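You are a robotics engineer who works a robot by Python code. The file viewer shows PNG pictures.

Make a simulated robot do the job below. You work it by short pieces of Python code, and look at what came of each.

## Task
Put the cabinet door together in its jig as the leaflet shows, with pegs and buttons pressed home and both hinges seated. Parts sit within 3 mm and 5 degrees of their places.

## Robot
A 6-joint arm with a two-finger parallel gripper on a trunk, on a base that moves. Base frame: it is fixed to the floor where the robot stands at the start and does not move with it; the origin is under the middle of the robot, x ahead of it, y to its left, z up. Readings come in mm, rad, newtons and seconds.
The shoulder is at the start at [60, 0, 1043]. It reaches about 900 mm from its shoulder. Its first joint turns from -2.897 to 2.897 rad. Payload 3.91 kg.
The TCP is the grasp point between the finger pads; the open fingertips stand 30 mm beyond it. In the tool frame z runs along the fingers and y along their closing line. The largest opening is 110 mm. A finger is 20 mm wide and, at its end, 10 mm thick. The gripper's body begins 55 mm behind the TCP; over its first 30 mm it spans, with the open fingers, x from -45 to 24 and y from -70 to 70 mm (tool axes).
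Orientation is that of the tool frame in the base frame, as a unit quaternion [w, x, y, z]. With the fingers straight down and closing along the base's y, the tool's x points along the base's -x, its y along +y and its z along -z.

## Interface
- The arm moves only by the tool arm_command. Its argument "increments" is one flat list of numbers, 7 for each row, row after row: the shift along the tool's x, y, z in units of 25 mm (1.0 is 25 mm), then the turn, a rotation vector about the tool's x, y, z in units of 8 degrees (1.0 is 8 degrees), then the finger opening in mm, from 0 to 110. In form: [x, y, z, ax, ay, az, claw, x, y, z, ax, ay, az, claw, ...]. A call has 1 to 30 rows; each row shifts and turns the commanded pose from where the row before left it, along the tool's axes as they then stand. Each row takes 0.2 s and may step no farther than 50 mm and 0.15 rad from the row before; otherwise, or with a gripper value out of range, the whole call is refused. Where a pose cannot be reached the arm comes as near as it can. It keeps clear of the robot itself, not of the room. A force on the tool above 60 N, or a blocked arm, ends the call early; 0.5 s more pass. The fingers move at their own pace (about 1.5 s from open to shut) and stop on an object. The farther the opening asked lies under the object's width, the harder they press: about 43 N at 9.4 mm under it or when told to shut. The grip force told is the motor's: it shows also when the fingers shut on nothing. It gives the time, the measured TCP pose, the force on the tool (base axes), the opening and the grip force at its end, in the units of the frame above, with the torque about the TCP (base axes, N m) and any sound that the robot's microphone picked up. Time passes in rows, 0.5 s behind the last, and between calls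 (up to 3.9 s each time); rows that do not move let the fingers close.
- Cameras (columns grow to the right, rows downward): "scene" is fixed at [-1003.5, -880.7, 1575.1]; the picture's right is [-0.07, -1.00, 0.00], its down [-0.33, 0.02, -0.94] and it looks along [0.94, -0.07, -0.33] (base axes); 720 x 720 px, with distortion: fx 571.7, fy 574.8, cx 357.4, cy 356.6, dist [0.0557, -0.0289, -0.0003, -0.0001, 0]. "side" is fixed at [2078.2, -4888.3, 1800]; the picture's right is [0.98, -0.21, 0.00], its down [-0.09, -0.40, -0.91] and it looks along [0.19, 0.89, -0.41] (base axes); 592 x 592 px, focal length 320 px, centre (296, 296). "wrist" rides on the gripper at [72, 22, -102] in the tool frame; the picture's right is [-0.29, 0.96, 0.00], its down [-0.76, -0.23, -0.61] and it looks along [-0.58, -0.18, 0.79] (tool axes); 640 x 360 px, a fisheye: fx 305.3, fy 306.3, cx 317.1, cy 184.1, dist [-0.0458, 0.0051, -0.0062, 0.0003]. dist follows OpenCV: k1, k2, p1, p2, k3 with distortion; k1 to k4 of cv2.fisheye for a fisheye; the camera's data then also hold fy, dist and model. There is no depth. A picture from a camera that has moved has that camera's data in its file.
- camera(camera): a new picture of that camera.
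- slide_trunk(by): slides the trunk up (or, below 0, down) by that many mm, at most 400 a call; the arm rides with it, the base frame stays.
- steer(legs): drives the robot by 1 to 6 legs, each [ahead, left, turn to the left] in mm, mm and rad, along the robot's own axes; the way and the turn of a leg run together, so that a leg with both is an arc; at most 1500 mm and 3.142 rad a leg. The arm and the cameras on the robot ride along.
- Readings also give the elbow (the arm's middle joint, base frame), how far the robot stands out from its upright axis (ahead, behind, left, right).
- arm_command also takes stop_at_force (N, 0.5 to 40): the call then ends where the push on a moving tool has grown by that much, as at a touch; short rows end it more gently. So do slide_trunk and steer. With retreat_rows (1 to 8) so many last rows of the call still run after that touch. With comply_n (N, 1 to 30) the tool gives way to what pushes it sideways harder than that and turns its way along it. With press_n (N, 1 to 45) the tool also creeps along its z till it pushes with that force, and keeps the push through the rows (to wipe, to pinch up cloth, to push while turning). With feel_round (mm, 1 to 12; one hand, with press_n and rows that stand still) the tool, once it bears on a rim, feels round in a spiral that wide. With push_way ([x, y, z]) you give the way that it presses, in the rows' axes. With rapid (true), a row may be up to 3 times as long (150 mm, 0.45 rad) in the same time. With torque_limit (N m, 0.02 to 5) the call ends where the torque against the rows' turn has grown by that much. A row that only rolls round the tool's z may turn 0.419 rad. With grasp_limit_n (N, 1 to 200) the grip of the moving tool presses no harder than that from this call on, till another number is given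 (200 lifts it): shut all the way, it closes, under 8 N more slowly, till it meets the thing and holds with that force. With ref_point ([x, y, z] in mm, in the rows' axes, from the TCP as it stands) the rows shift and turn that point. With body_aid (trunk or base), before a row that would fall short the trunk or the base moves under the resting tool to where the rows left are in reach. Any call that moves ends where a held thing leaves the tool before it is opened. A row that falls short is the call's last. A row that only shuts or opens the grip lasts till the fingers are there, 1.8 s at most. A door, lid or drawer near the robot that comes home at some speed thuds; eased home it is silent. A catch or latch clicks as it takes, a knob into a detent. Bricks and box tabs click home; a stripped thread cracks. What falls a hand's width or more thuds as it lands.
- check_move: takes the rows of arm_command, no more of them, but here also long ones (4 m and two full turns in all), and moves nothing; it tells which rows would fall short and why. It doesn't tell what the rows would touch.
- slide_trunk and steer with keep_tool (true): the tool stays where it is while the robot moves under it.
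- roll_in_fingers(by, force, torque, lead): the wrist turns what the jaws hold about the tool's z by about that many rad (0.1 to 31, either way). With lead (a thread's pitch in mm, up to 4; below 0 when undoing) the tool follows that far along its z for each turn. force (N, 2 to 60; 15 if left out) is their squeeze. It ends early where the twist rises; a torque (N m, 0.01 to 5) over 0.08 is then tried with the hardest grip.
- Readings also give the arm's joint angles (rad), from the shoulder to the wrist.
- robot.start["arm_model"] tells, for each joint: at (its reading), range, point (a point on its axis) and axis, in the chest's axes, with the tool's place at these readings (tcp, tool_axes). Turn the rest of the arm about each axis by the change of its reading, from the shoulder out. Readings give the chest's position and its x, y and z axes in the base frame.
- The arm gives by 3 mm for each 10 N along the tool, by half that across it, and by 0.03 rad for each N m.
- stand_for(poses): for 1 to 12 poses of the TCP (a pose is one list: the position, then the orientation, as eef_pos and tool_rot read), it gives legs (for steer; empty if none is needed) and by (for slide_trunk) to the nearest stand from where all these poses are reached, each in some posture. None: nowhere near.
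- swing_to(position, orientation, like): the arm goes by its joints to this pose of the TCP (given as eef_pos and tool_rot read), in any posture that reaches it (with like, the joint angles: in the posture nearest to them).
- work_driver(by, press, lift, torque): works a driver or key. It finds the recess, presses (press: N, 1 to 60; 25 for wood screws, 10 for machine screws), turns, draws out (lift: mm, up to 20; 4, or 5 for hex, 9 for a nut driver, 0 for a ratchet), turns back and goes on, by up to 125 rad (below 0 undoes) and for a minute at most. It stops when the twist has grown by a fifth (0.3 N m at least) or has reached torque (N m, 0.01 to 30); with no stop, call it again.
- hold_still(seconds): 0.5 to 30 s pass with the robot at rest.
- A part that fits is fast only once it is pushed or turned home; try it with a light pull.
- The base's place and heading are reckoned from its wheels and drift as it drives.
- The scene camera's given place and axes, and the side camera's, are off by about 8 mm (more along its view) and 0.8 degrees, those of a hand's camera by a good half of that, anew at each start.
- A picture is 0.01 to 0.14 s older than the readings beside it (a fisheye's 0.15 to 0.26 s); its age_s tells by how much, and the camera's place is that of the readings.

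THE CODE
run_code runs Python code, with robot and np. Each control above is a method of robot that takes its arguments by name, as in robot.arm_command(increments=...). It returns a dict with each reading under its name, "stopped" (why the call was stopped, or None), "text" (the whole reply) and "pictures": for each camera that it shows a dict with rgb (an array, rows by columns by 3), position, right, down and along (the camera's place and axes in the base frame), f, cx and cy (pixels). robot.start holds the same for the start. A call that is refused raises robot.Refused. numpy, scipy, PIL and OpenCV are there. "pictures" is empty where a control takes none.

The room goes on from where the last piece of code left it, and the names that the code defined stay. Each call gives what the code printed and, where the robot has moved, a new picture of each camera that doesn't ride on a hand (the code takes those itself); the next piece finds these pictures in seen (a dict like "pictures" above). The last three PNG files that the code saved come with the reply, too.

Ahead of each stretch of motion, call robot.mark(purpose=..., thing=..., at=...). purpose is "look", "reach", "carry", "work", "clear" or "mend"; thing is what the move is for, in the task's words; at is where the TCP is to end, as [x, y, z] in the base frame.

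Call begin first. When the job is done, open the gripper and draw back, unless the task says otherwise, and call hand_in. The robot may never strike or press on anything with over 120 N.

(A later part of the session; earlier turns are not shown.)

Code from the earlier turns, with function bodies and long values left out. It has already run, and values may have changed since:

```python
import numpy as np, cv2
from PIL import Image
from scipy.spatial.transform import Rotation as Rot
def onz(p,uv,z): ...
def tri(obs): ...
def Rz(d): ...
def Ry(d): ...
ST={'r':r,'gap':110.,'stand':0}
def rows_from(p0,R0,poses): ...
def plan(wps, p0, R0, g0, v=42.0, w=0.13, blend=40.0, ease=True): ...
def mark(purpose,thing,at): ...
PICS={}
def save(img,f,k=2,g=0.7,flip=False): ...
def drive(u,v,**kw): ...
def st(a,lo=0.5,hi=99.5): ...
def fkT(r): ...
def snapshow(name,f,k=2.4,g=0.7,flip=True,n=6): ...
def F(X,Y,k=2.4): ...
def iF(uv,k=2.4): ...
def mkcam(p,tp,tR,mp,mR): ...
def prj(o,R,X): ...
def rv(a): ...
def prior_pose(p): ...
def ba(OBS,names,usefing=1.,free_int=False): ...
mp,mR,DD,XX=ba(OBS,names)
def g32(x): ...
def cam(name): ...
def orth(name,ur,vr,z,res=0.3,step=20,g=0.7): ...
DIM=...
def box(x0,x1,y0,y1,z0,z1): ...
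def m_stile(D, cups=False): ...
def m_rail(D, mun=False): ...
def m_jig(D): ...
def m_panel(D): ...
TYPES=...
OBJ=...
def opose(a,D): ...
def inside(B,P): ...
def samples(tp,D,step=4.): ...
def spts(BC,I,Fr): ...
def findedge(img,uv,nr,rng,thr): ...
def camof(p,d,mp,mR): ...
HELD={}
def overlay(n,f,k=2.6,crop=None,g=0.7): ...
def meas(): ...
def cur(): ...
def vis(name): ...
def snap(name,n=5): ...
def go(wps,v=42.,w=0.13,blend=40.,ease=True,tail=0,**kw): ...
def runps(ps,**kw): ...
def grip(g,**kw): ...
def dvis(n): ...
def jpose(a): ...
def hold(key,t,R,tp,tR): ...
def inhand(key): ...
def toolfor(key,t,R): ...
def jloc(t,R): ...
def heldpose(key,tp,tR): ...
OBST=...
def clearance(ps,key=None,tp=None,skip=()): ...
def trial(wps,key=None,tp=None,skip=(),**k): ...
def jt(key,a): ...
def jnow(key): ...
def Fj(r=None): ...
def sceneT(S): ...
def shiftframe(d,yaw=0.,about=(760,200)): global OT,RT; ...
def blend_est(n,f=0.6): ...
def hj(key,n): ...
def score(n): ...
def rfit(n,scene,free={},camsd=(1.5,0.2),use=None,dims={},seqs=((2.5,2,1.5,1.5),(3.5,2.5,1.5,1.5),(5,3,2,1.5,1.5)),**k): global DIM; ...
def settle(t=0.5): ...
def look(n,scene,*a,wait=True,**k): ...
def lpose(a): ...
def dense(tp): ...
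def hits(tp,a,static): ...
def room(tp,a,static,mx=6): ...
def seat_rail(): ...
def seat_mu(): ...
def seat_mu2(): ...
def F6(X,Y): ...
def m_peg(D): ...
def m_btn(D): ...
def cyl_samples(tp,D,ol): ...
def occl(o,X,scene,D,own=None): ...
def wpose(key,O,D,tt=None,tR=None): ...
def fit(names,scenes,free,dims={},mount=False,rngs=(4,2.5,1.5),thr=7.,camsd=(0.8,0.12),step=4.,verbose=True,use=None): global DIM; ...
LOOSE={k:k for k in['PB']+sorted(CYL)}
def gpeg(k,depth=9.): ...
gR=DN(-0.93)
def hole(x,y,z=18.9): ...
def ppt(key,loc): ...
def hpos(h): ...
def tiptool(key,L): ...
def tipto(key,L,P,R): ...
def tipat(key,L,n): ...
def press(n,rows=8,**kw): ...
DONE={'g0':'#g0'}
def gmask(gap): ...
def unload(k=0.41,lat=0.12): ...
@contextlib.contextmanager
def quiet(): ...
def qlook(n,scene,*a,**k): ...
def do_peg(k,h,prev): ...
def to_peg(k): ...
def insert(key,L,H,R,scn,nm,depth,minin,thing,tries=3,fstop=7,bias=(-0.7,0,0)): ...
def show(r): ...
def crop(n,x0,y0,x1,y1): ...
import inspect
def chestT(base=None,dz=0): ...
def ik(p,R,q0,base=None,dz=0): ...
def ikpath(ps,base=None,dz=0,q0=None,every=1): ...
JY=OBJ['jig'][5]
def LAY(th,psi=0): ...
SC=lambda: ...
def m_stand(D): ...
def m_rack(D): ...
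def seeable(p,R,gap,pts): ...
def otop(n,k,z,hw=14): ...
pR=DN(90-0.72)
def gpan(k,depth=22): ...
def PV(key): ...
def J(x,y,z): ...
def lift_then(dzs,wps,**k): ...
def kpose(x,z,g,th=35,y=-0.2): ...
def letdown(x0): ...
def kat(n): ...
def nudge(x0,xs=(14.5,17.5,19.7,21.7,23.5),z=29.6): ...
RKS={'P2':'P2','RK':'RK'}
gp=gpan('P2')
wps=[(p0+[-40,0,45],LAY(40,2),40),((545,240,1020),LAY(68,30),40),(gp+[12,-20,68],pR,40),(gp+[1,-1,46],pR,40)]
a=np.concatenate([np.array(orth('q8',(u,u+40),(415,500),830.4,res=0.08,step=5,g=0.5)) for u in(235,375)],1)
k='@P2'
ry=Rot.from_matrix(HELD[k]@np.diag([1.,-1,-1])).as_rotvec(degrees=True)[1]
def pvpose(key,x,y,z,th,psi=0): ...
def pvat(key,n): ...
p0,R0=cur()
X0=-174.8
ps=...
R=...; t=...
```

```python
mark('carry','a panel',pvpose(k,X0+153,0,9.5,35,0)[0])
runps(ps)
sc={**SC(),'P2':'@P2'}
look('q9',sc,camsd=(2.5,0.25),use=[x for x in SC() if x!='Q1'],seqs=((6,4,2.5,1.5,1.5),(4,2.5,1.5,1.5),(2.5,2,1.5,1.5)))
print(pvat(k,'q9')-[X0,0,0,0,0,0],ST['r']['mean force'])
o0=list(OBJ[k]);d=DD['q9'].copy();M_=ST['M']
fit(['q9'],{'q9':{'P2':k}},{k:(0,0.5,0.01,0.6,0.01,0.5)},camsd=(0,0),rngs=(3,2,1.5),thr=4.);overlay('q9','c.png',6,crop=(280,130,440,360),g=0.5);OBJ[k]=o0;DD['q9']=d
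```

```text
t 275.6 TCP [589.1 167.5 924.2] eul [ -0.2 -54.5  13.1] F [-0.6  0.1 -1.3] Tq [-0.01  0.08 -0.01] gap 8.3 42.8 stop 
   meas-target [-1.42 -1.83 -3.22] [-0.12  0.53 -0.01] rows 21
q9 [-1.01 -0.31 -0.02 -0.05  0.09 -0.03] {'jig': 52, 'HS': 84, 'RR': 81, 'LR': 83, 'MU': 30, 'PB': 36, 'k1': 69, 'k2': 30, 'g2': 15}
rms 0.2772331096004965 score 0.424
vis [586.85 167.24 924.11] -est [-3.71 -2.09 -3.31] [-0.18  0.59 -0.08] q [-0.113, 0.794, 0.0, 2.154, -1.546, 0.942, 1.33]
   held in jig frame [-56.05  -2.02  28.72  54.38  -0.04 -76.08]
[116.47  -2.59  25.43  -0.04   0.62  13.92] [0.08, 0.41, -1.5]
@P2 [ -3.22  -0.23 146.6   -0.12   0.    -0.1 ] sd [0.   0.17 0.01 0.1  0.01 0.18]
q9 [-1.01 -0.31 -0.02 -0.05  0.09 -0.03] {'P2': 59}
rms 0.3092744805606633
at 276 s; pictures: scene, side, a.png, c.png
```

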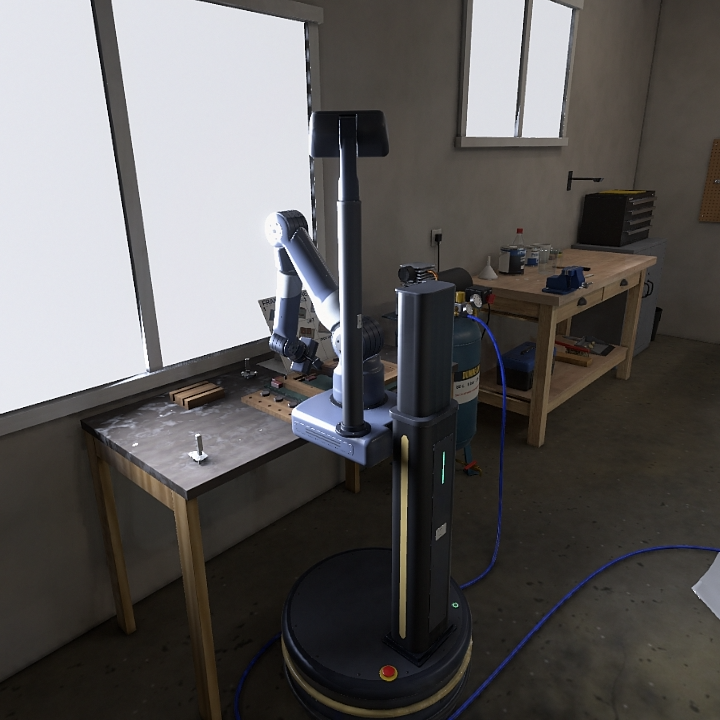

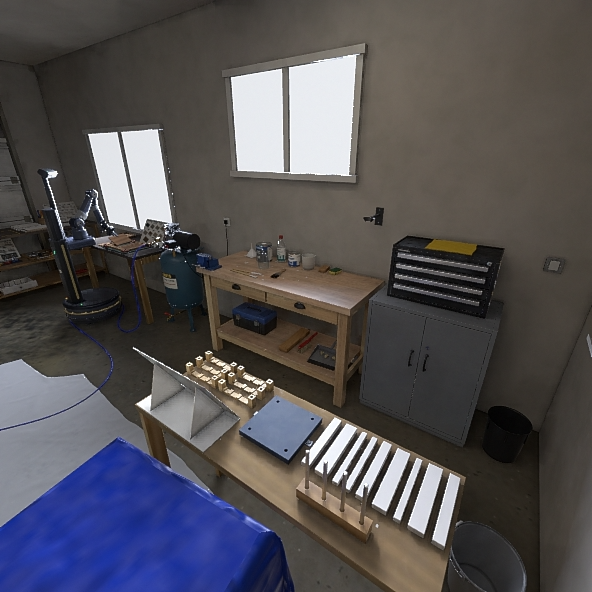

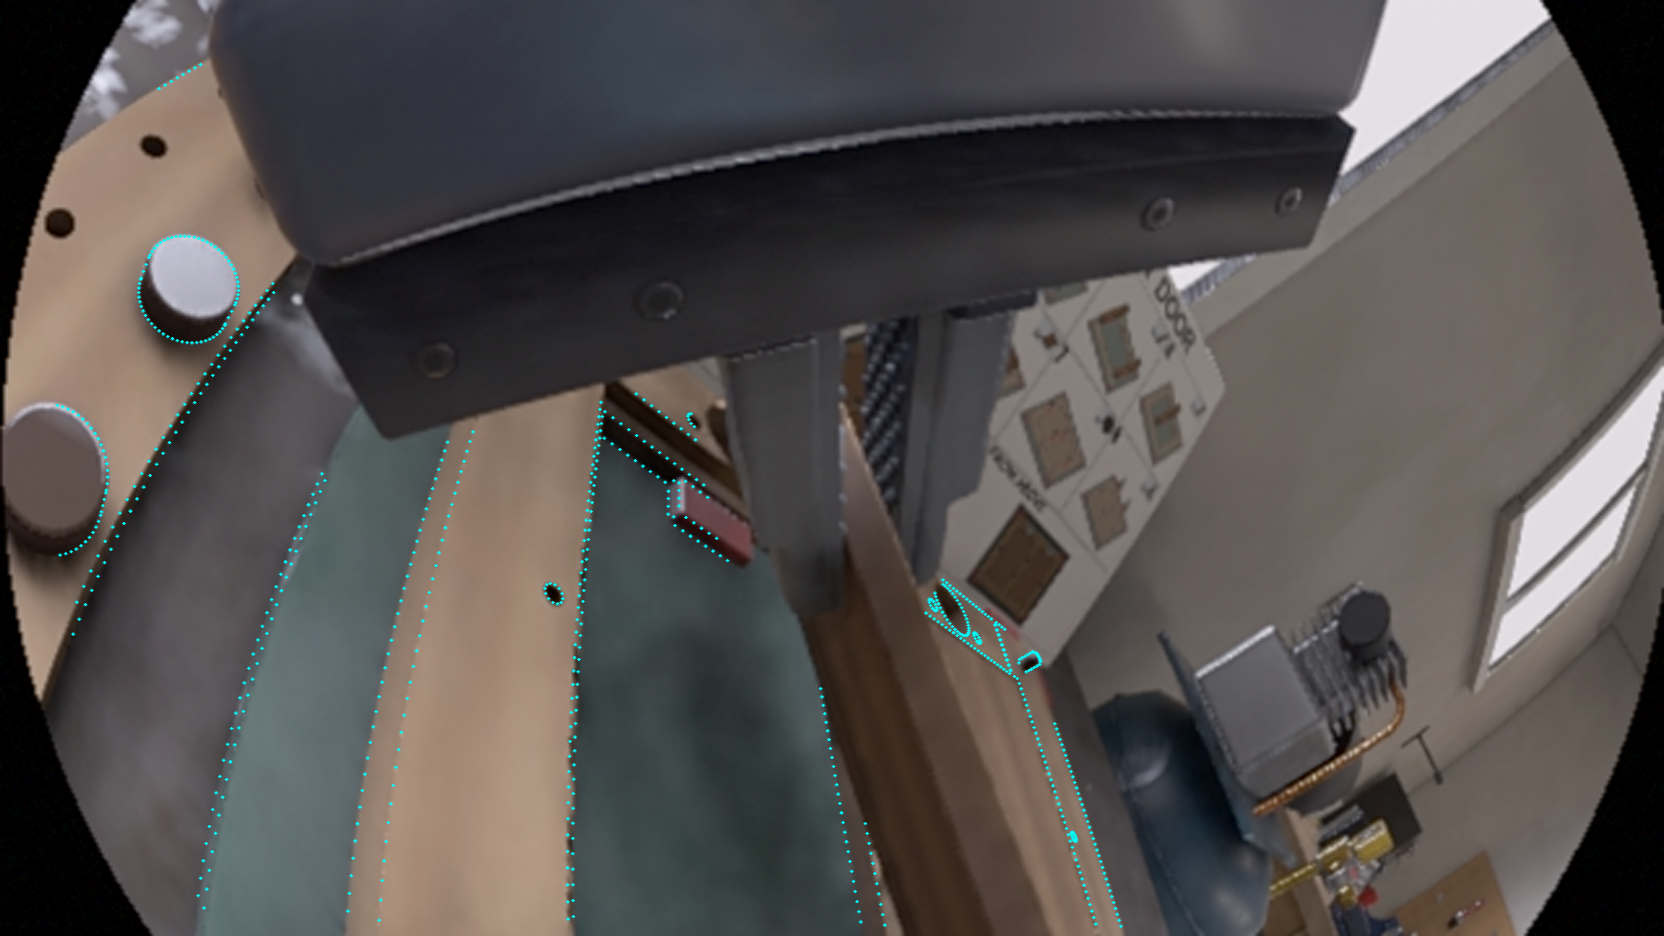

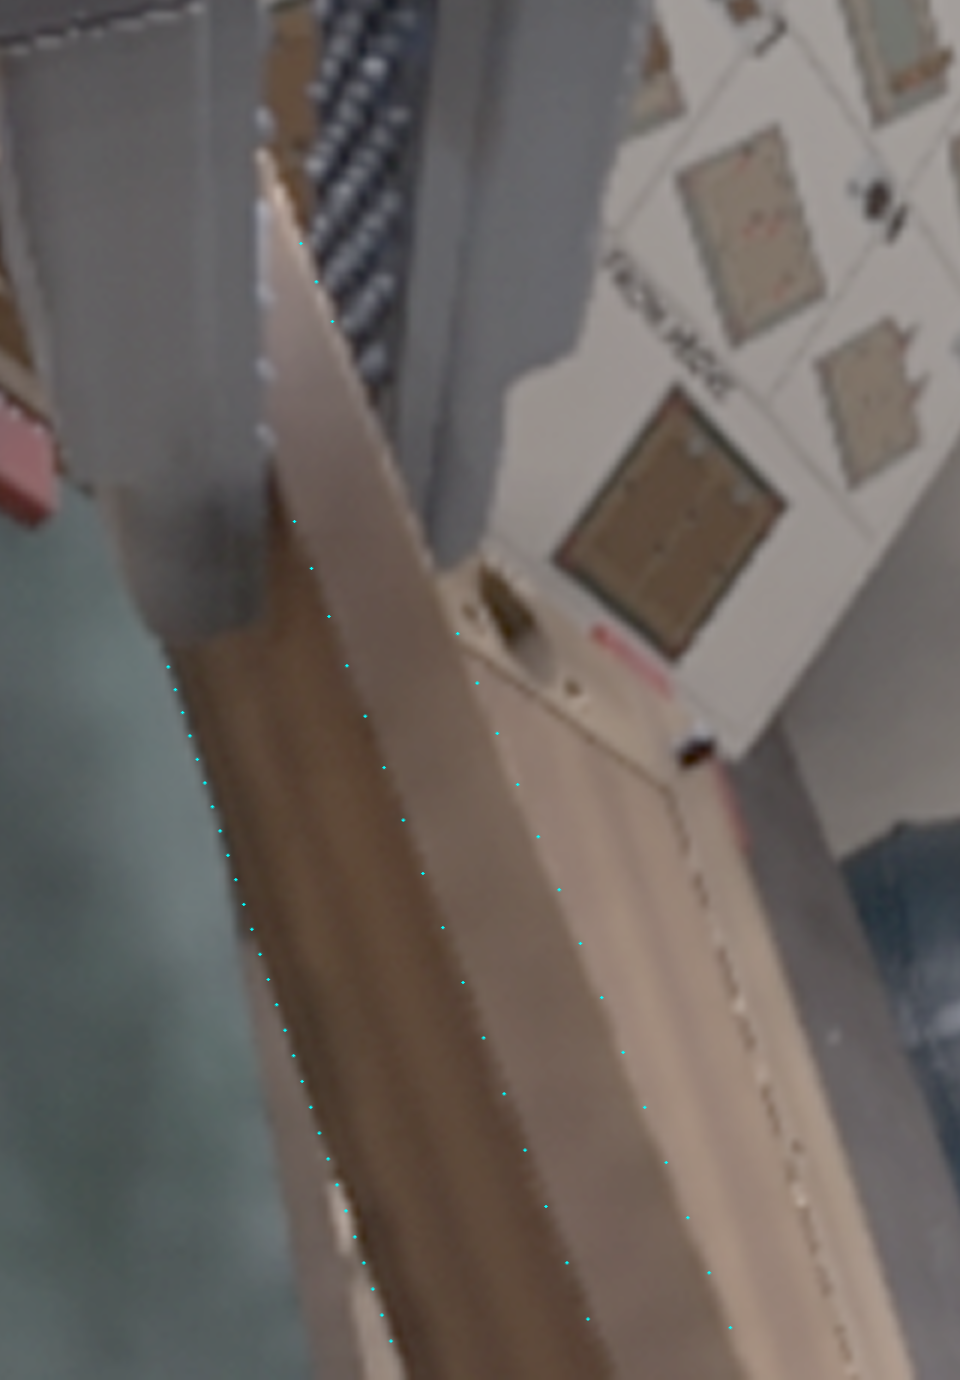

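```python
blend_est('q9',0.95)
wps=[pvpose(k,X0+122,0,14.5,35,13.5),pvpose(k,X0+137,0.1,13.2,35,6.5),pvpose(k,X0+149,0.2,12.6,35,0.2),pvpose(k,X0+153,0.2,10.8,35,-0.1)]
ps=plan(wps,*cur(),0,v=5,w=0.03,blend=4,ease=False);print(len(ps))
mark('work','a panel',wps[-1][0])
runps(ps,stop_at_force=4)
look('qa',sc,camsd=(2,0.2),use=[x for x in SC() if x!='Q1'])
print(pvat(k,'qa')-[X0,0,0,0,0,0],ST['r']['mean force'],ST['r']['wrist_torque'])
```

```text
12
t 278.9 TCP [619.7 198.9 911.1] eul [ -0.1 -55.2  -1.1] F [-0.3 -1.6 -1.7] Tq [-0.19  0.21 -0.11] gap 8.3 43.3 stop 
   meas-target [0.8  1.16 2.88] [ 0.09 -0.21  0.03] rows 12
qa [-0.9   0.21 -1.32 -0.01  0.09 -0.05] {'jig': 52, 'HS': 54, 'RR': 63, 'LR': 114, 'MU': 27, 'PB': 18, 'k0': 12, 'g2': 13}
rms 0.2661199595403662 score 0.398
vis [618.79 199.39 909.63] -est [-0.1   1.65  1.41] [ 0.04 -0.26 -0.05] q [-0.016, 0.89, 0.0, 1.922, -1.323, 1.012, 1.18]
   held in jig frame [-19.22   1.81  16.08  55.26   0.05 -90.15]
[153.27   1.82  12.75   0.05  -0.26  -0.15] [-1.06, -0.36, -1.86] [0.0, 0.22, -0.13]
at 279 s; pictures: scene, side, a.png
```

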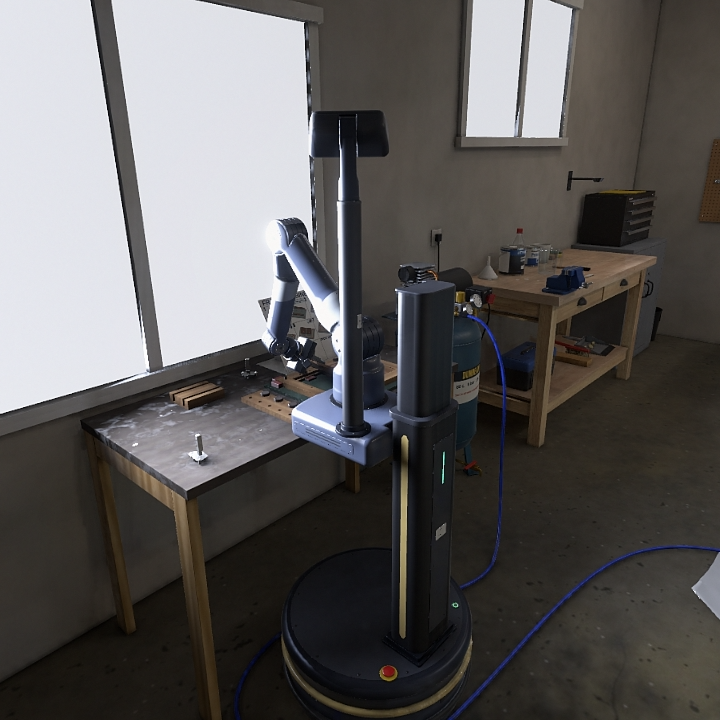

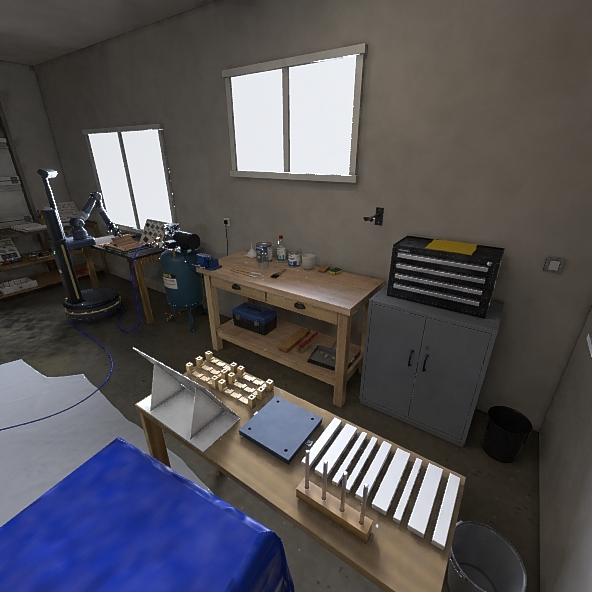

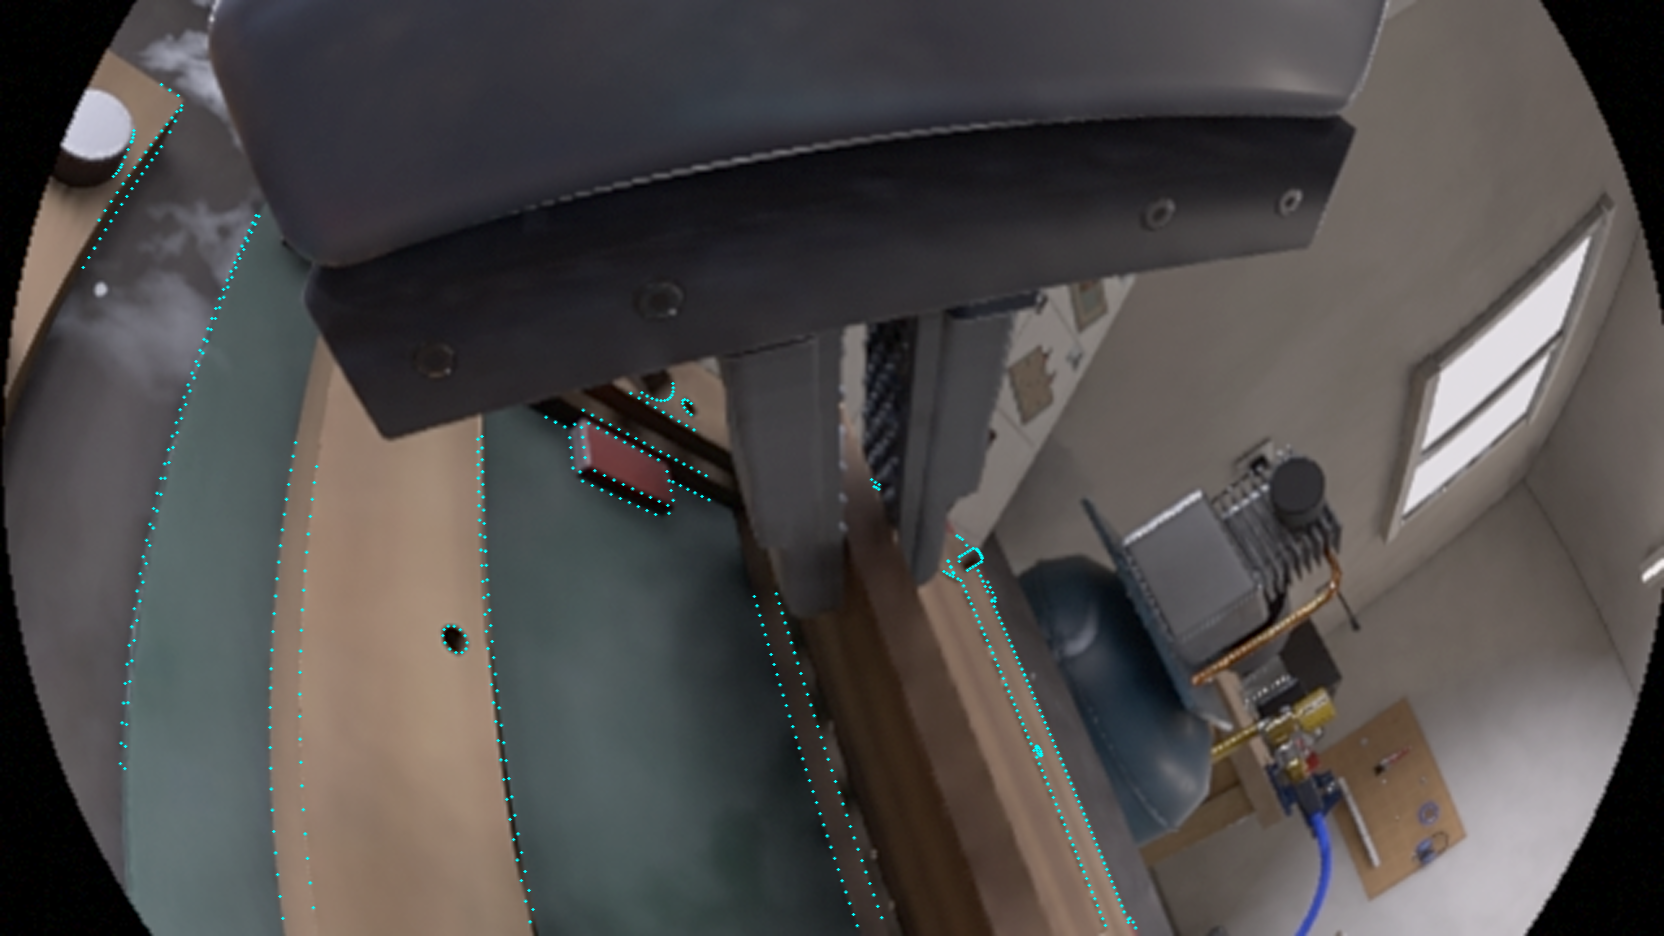

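```python
blend_est('qa',0.85)
go([pvpose(k,X0+152.9,0.2,10.0,35,0)],v=1.8,ease=False,stop_at_force=3)
KY=-3.3
def kpose(x,z,g,th=35,y=None): R=LAY(th);return J(x,KY,z)-R@np.array([0.4,-0.5+g/2,31.5]),R,g
r=letdown(X0+153.)
look('qb',SC(),camsd=(2,0.2),use=[x for x in SC() if x!='Q1'])
print(kat('qb')-[X0,0,0,0,0,0])
```

```text
t 280.3 TCP [619.1 197.6 909.3] eul [ -0.1 -55.1  -1. ] F [-0.1  0.6 -1.9] Tq [ 0.03  0.09 -0.02] gap 8.3 43.3 stop 
   meas-target [0.35 0.09 1.88] [ 0.08 -0.09  0.04] rows 2
t 283.1 TCP [596.9 198.5 899.1] eul [  0.1 -55.3  -1.1] F [-0.2  0.8  0.2] Tq [-0.01 -0.    0.02] gap 99.2 0.1 stop 
   meas-target [1.   1.09 0.23] [ 0.07 -0.31 -0.04] rows 12
qb [-0.29 -0.27 -0.88 -0.14  0.12 -0.13] {'jig': 49, 'PS': 0, 'HS': 108, 'RR': 44, 'LR': 124, 'MU': 112, 'PB': 6, 'k0': 46, 'k1': 25, 'g1': 15, 'g2': 15, 'g3': 4}
rms 0.2886890449175895 score 0.325
vis [596.17 198.21 898.52] -est [ 0.25  0.8  -0.34] [-0.09 -0.14 -0.22] q [-0.08, 0.923, 0.0, 1.916, -1.283, 1.021, 1.218]
[10.1  -2.58 29.98 -0.09 -0.14 -0.22]
at 284 s; pictures: scene, side, a.png
```

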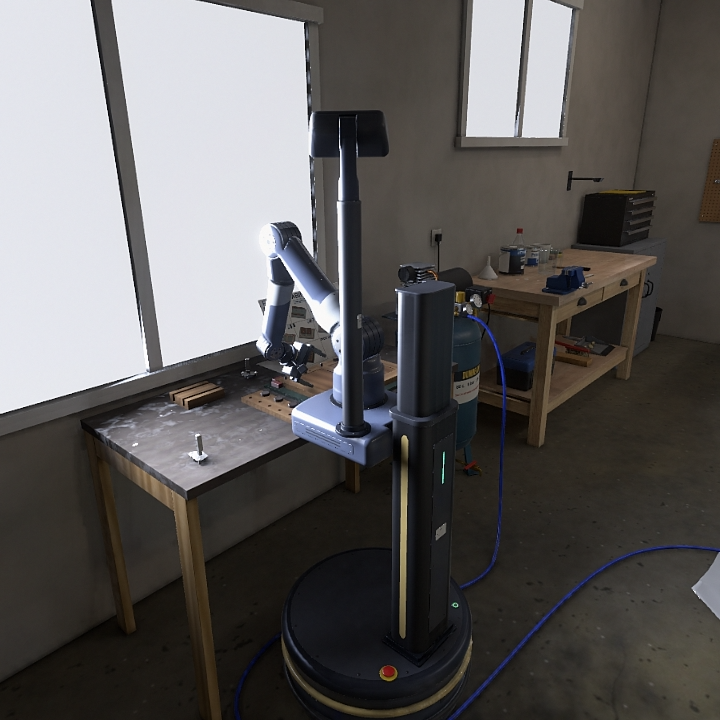

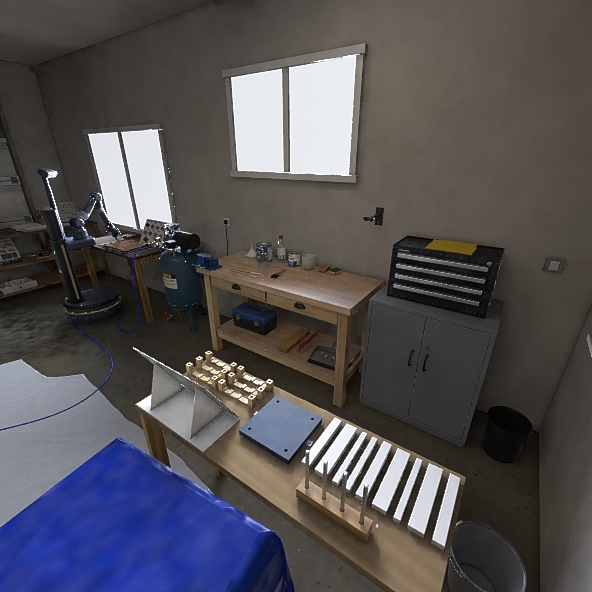

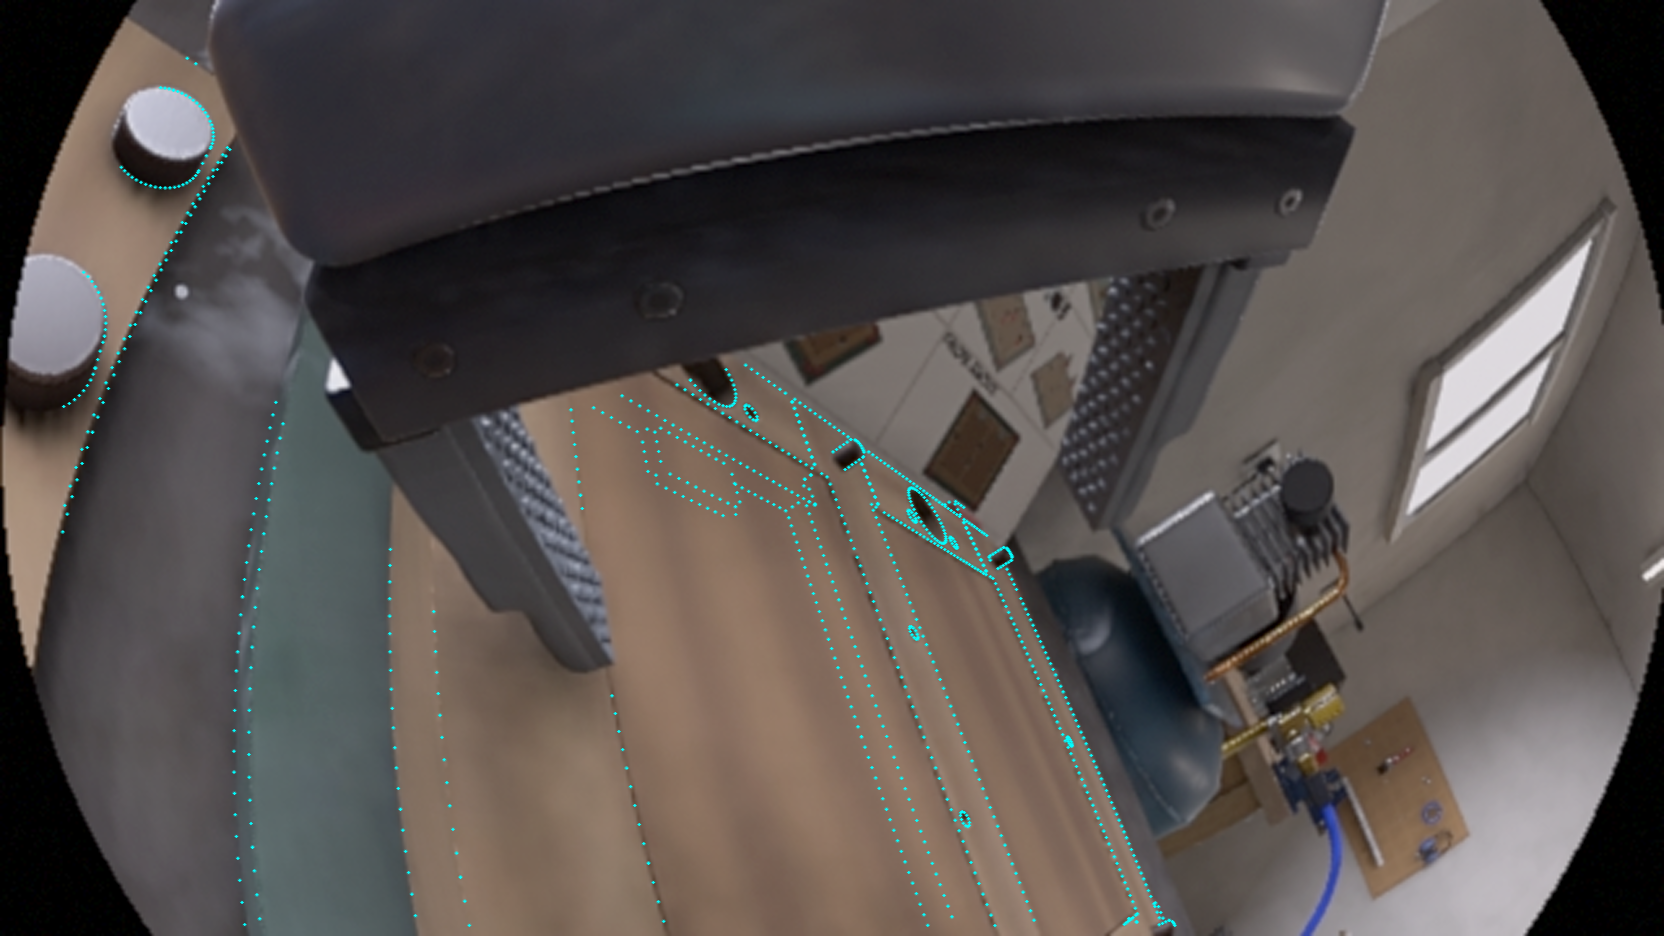

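```python
save(PICS['qb']['rgb'],'b.png',2.6,flip=True)
OBJ['#Q2']=[-87.4,-0.1,DIM['H'],0,0,90];DONE['Q2']='#Q2'
USE=lambda:[x for x in SC() if x not in('Q1','Q2')]
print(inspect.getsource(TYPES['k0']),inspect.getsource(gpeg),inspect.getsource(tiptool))
BH=[ppt('#LR',[0,DIM['bx'],DIM['T']]),ppt('#MU',[40,-DIM['bx'],DIM['T']]),ppt('#MU',[-40,DIM['bx'],DIM['T']]),ppt('#RR',[0,DIM['bx'],DIM['T']])];print(np.array(BH))
def gbut(k): return opose(OBJ[k],DIM)[0]+[0,0,25.0]-gR@np.array([0,-0.5,0])
p0,R0=cur();gp=gbut('k0');print(gp)
wps=[(p0+[-22,4,26],LAY(42),46),(gp+[14,-12,48],gR,46),(gp+[0,0,20],gR,46)]
trial(wps,blend=25)
mark('reach','a button',gp)
go(wps,blend=25)
look('k0a',SC(),{'k0':(0.7,0.7,0.2,0,0,0)},camsd=(2.5,0.25),use=USE(),seqs=((6,4,2.5,1.5,1.5),(4,2.5,1.5,1.5),(2.5,2,1.5,1.5)))
```

```text
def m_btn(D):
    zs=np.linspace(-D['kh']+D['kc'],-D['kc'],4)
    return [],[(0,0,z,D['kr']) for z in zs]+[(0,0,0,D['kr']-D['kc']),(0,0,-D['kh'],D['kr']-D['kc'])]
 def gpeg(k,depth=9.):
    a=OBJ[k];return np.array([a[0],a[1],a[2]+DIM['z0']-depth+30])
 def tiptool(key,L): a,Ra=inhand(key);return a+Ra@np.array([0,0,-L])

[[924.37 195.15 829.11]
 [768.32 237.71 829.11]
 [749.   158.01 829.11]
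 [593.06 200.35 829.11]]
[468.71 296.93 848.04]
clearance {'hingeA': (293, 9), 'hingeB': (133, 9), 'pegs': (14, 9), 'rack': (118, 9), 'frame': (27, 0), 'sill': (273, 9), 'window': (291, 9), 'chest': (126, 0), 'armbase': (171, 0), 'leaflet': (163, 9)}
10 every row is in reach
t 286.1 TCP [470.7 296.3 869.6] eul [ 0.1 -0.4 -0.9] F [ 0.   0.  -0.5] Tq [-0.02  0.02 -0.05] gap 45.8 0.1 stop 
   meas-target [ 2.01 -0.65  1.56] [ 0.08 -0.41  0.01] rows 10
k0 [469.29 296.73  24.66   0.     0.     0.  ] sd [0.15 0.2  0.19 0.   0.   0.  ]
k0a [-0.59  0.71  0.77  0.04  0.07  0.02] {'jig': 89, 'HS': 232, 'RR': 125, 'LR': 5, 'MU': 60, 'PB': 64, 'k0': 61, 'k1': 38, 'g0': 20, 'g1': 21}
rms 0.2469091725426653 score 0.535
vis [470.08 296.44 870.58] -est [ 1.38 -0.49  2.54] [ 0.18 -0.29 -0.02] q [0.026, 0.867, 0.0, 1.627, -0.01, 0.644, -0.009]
at 287 s; pictures: scene, side, b.png, a.png
```

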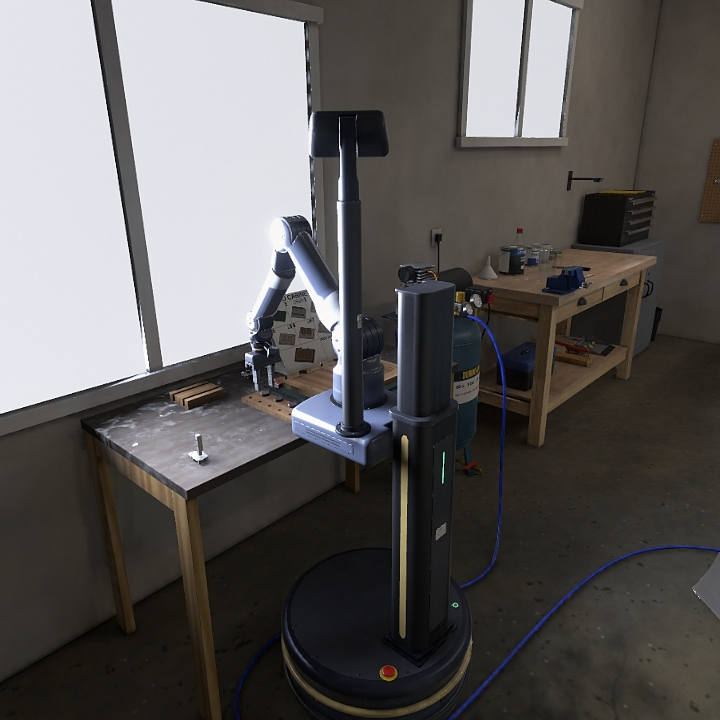

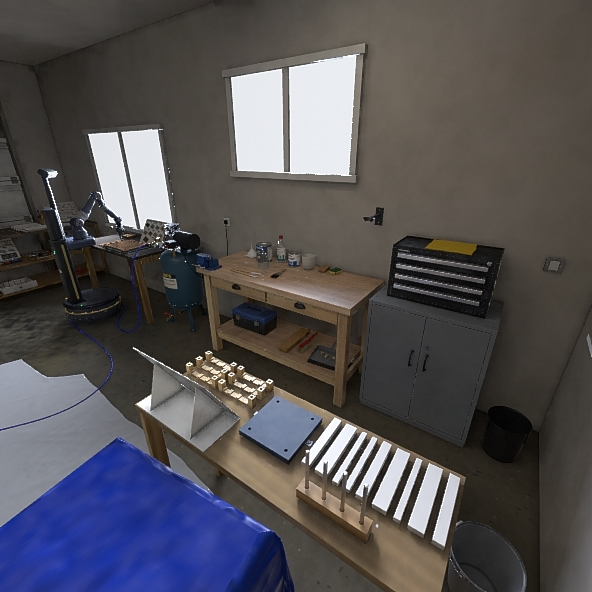

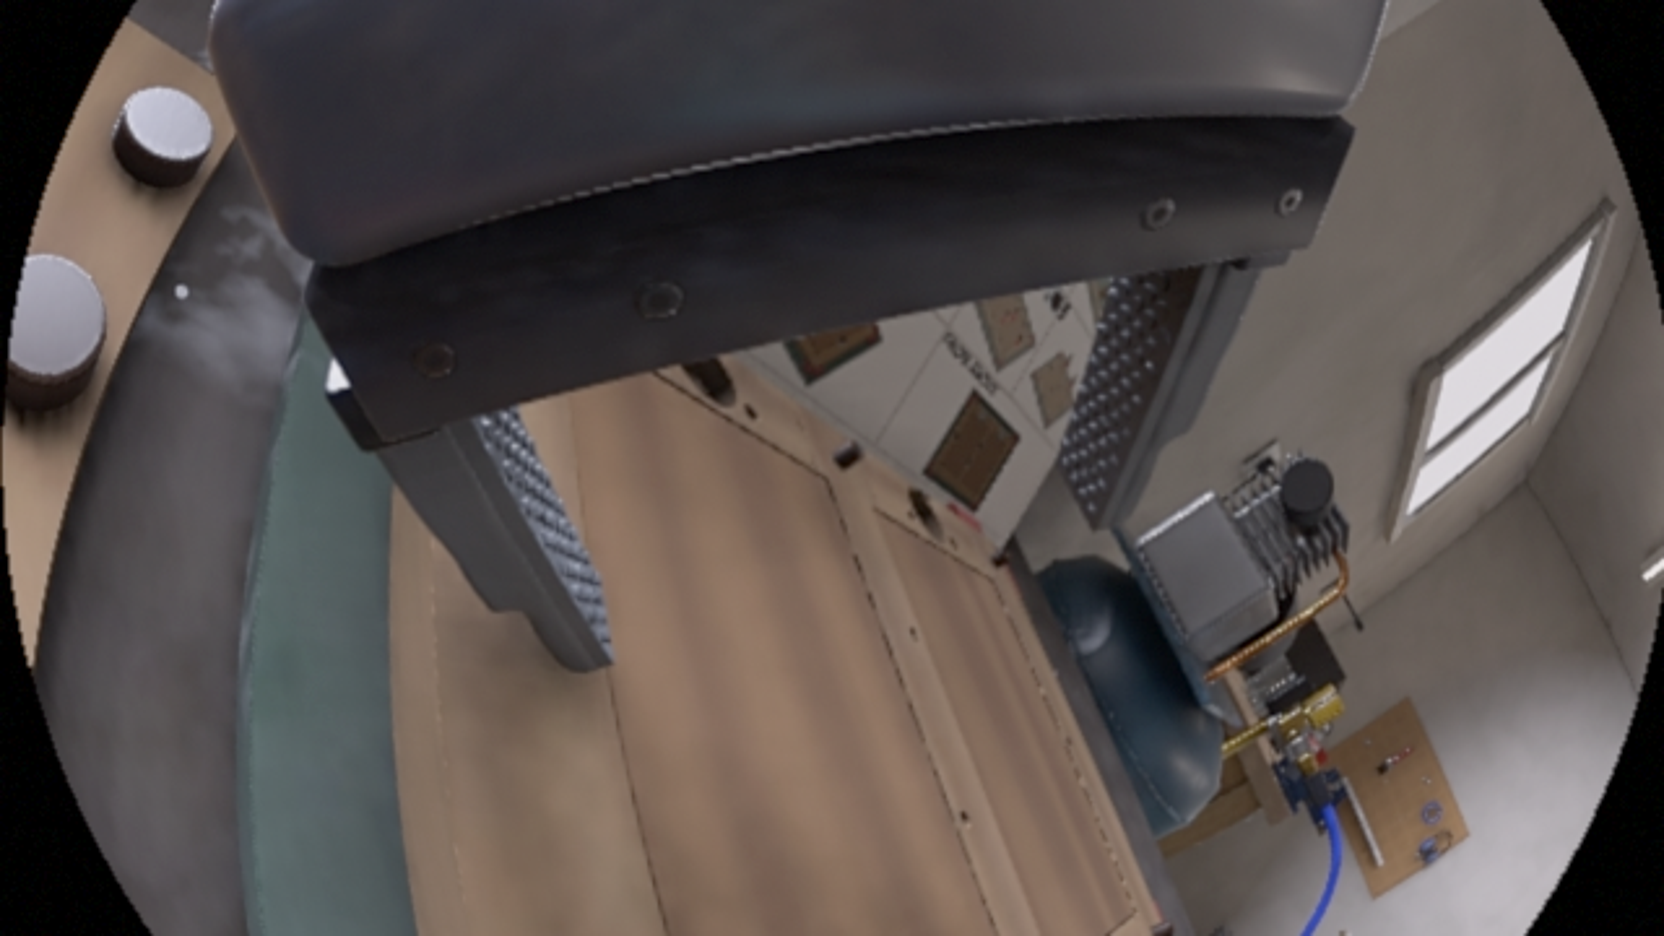

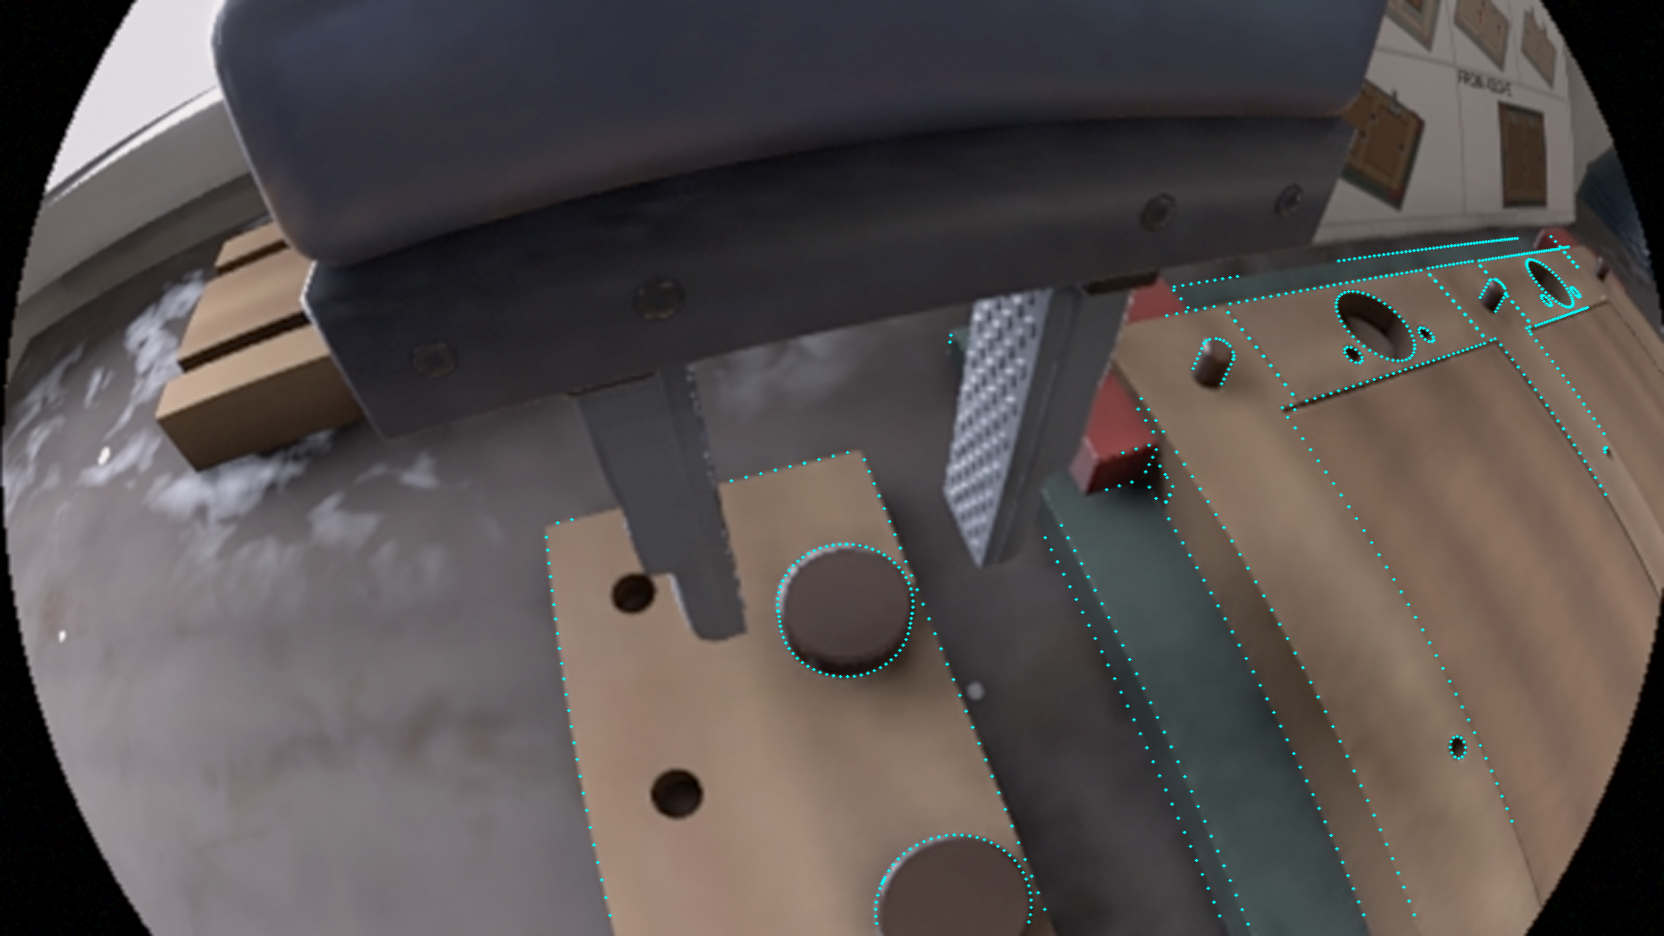

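```python
def grab_btn(k,prev):
    blend_est(prev,0.7);gp=gbut(k)
    go([(gp,gR,46)],v=9);grip(0)
    qlook(k+'b',SC(),wait=False,use=[x for x in USE() if x!=k],f='b.png')
    key='@'+k;t,R=opose(OBJ[k],DIM);hold(key,t,R,*vis(k+'b'));print('in hand',np.array(OBJ[key]),ST['r']['finger_gap']);OBJ[key][1]=-0.5;LOOSE.pop(k)
    HELD[key]=gR.T.copy()
    return 27<ST['r']['finger_gap']<32
def carry_btn(k,H,hover):
    key='@'+k;p0,R0=cur();ht,hR=tipto(key,DIM['kh'],H+[0,0,hover],gR);mark('carry','a button',tipto(key,DIM['kh'],H,gR)[0])
    dirn=(p0-ht)*[1,1,0];dirn/=np.linalg.norm(dirn);zt=max(ht[2]+14,p0[2]+56)
    ps=lift_then((8,24),[(np.r_[p0[:2]-dirn[:2]*8,zt],gR),(np.r_[ht[:2]+dirn[:2]*28,zt],gR),(ht,gR)],blend=25)
    runps(ps);scn={**SC(),k:key}
    look(k+'d',scn,{key:(0.5,0.2,0.3,0,0,0)},camsd=(2.5,0.25),use=USE()+[k],seqs=((6,4,2.5,1.5,1.5),(4,2.5,1.5,1.5),(2.5,2,1.5,1.5)));print('   under-head minus hole',tipat(key,DIM['kh'],k+'d')-H)
if grab_btn('k0','k0a'): carry_btn('k0',BH[0],24)
```

```text
t 287.8 TCP [467.3 297.2 847.1] eul [ 0.2  0.3 -0.8] F [-0.2  0.1 -0.1] Tq [-0.01 -0.    0.  ] gap 45.8 0.0 stop 
   meas-target [-1.48  0.49 -0.96] [0.24 0.27 0.12] rows 4
t 288.5 TCP [467.7 297.  847.4] eul [ 0.1  0.2 -0.8] F [0.3 0.1 1.2] Tq [ 0.01  0.01 -0.01] gap 28.6 42.6 stop 
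   meas-target [-1.05  0.22 -0.66] [0.09 0.21 0.12] rows 1
   k0b rms 0.2494977770900933 score 0.537 vis [468.13 296.38 847.74] -est [-0.66 -0.36 -0.32] [ 0.05  0.32 -0.04] [ 0.42 -0.13  1.32 -0.04  0.12 -0.14]
in hand [-0.35 -1.29 24.67  0.    0.    0.  ] 28.6
t 292.7 TCP [924.6 195.6 887.7] eul [ 0.2 -0.2 -0.9] F [-0.2 -0.4 -0.2] Tq [ 0.02 -0.02 -0.02] gap 28.6 43.0 stop 
   meas-target [0.72 0.84 1.59] [ 0.17 -0.19  0.01] rows 15
@k0 [-0.35 -0.5  24.63  0.    0.    0.  ] sd [0.17 0.15 0.28 0.   0.   0.  ]
k0d [-0.15  0.   -0.    0.02  0.01  0.05] {'jig': 44, 'HS': 115, 'RR': 6, 'LR': 47, 'MU': 114, 'g1': 14, 'k0': 31}
rms 0.2912055764689986 score 0.639
vis [924.64 195.53 887.57] -est [0.78 0.72 1.46] [ 0.09 -0.13  0.14] q [0.942, 1.091, 0.0, 1.042, 0.002, 1.004, -0.934]
   held in jig frame [166.55   0.96  52.69   0.09  -0.13   1.07]
   under-head minus hole [ 0.86  0.78 25.5 ]
at 293 s; pictures: scene, side, b.png, a.png
```

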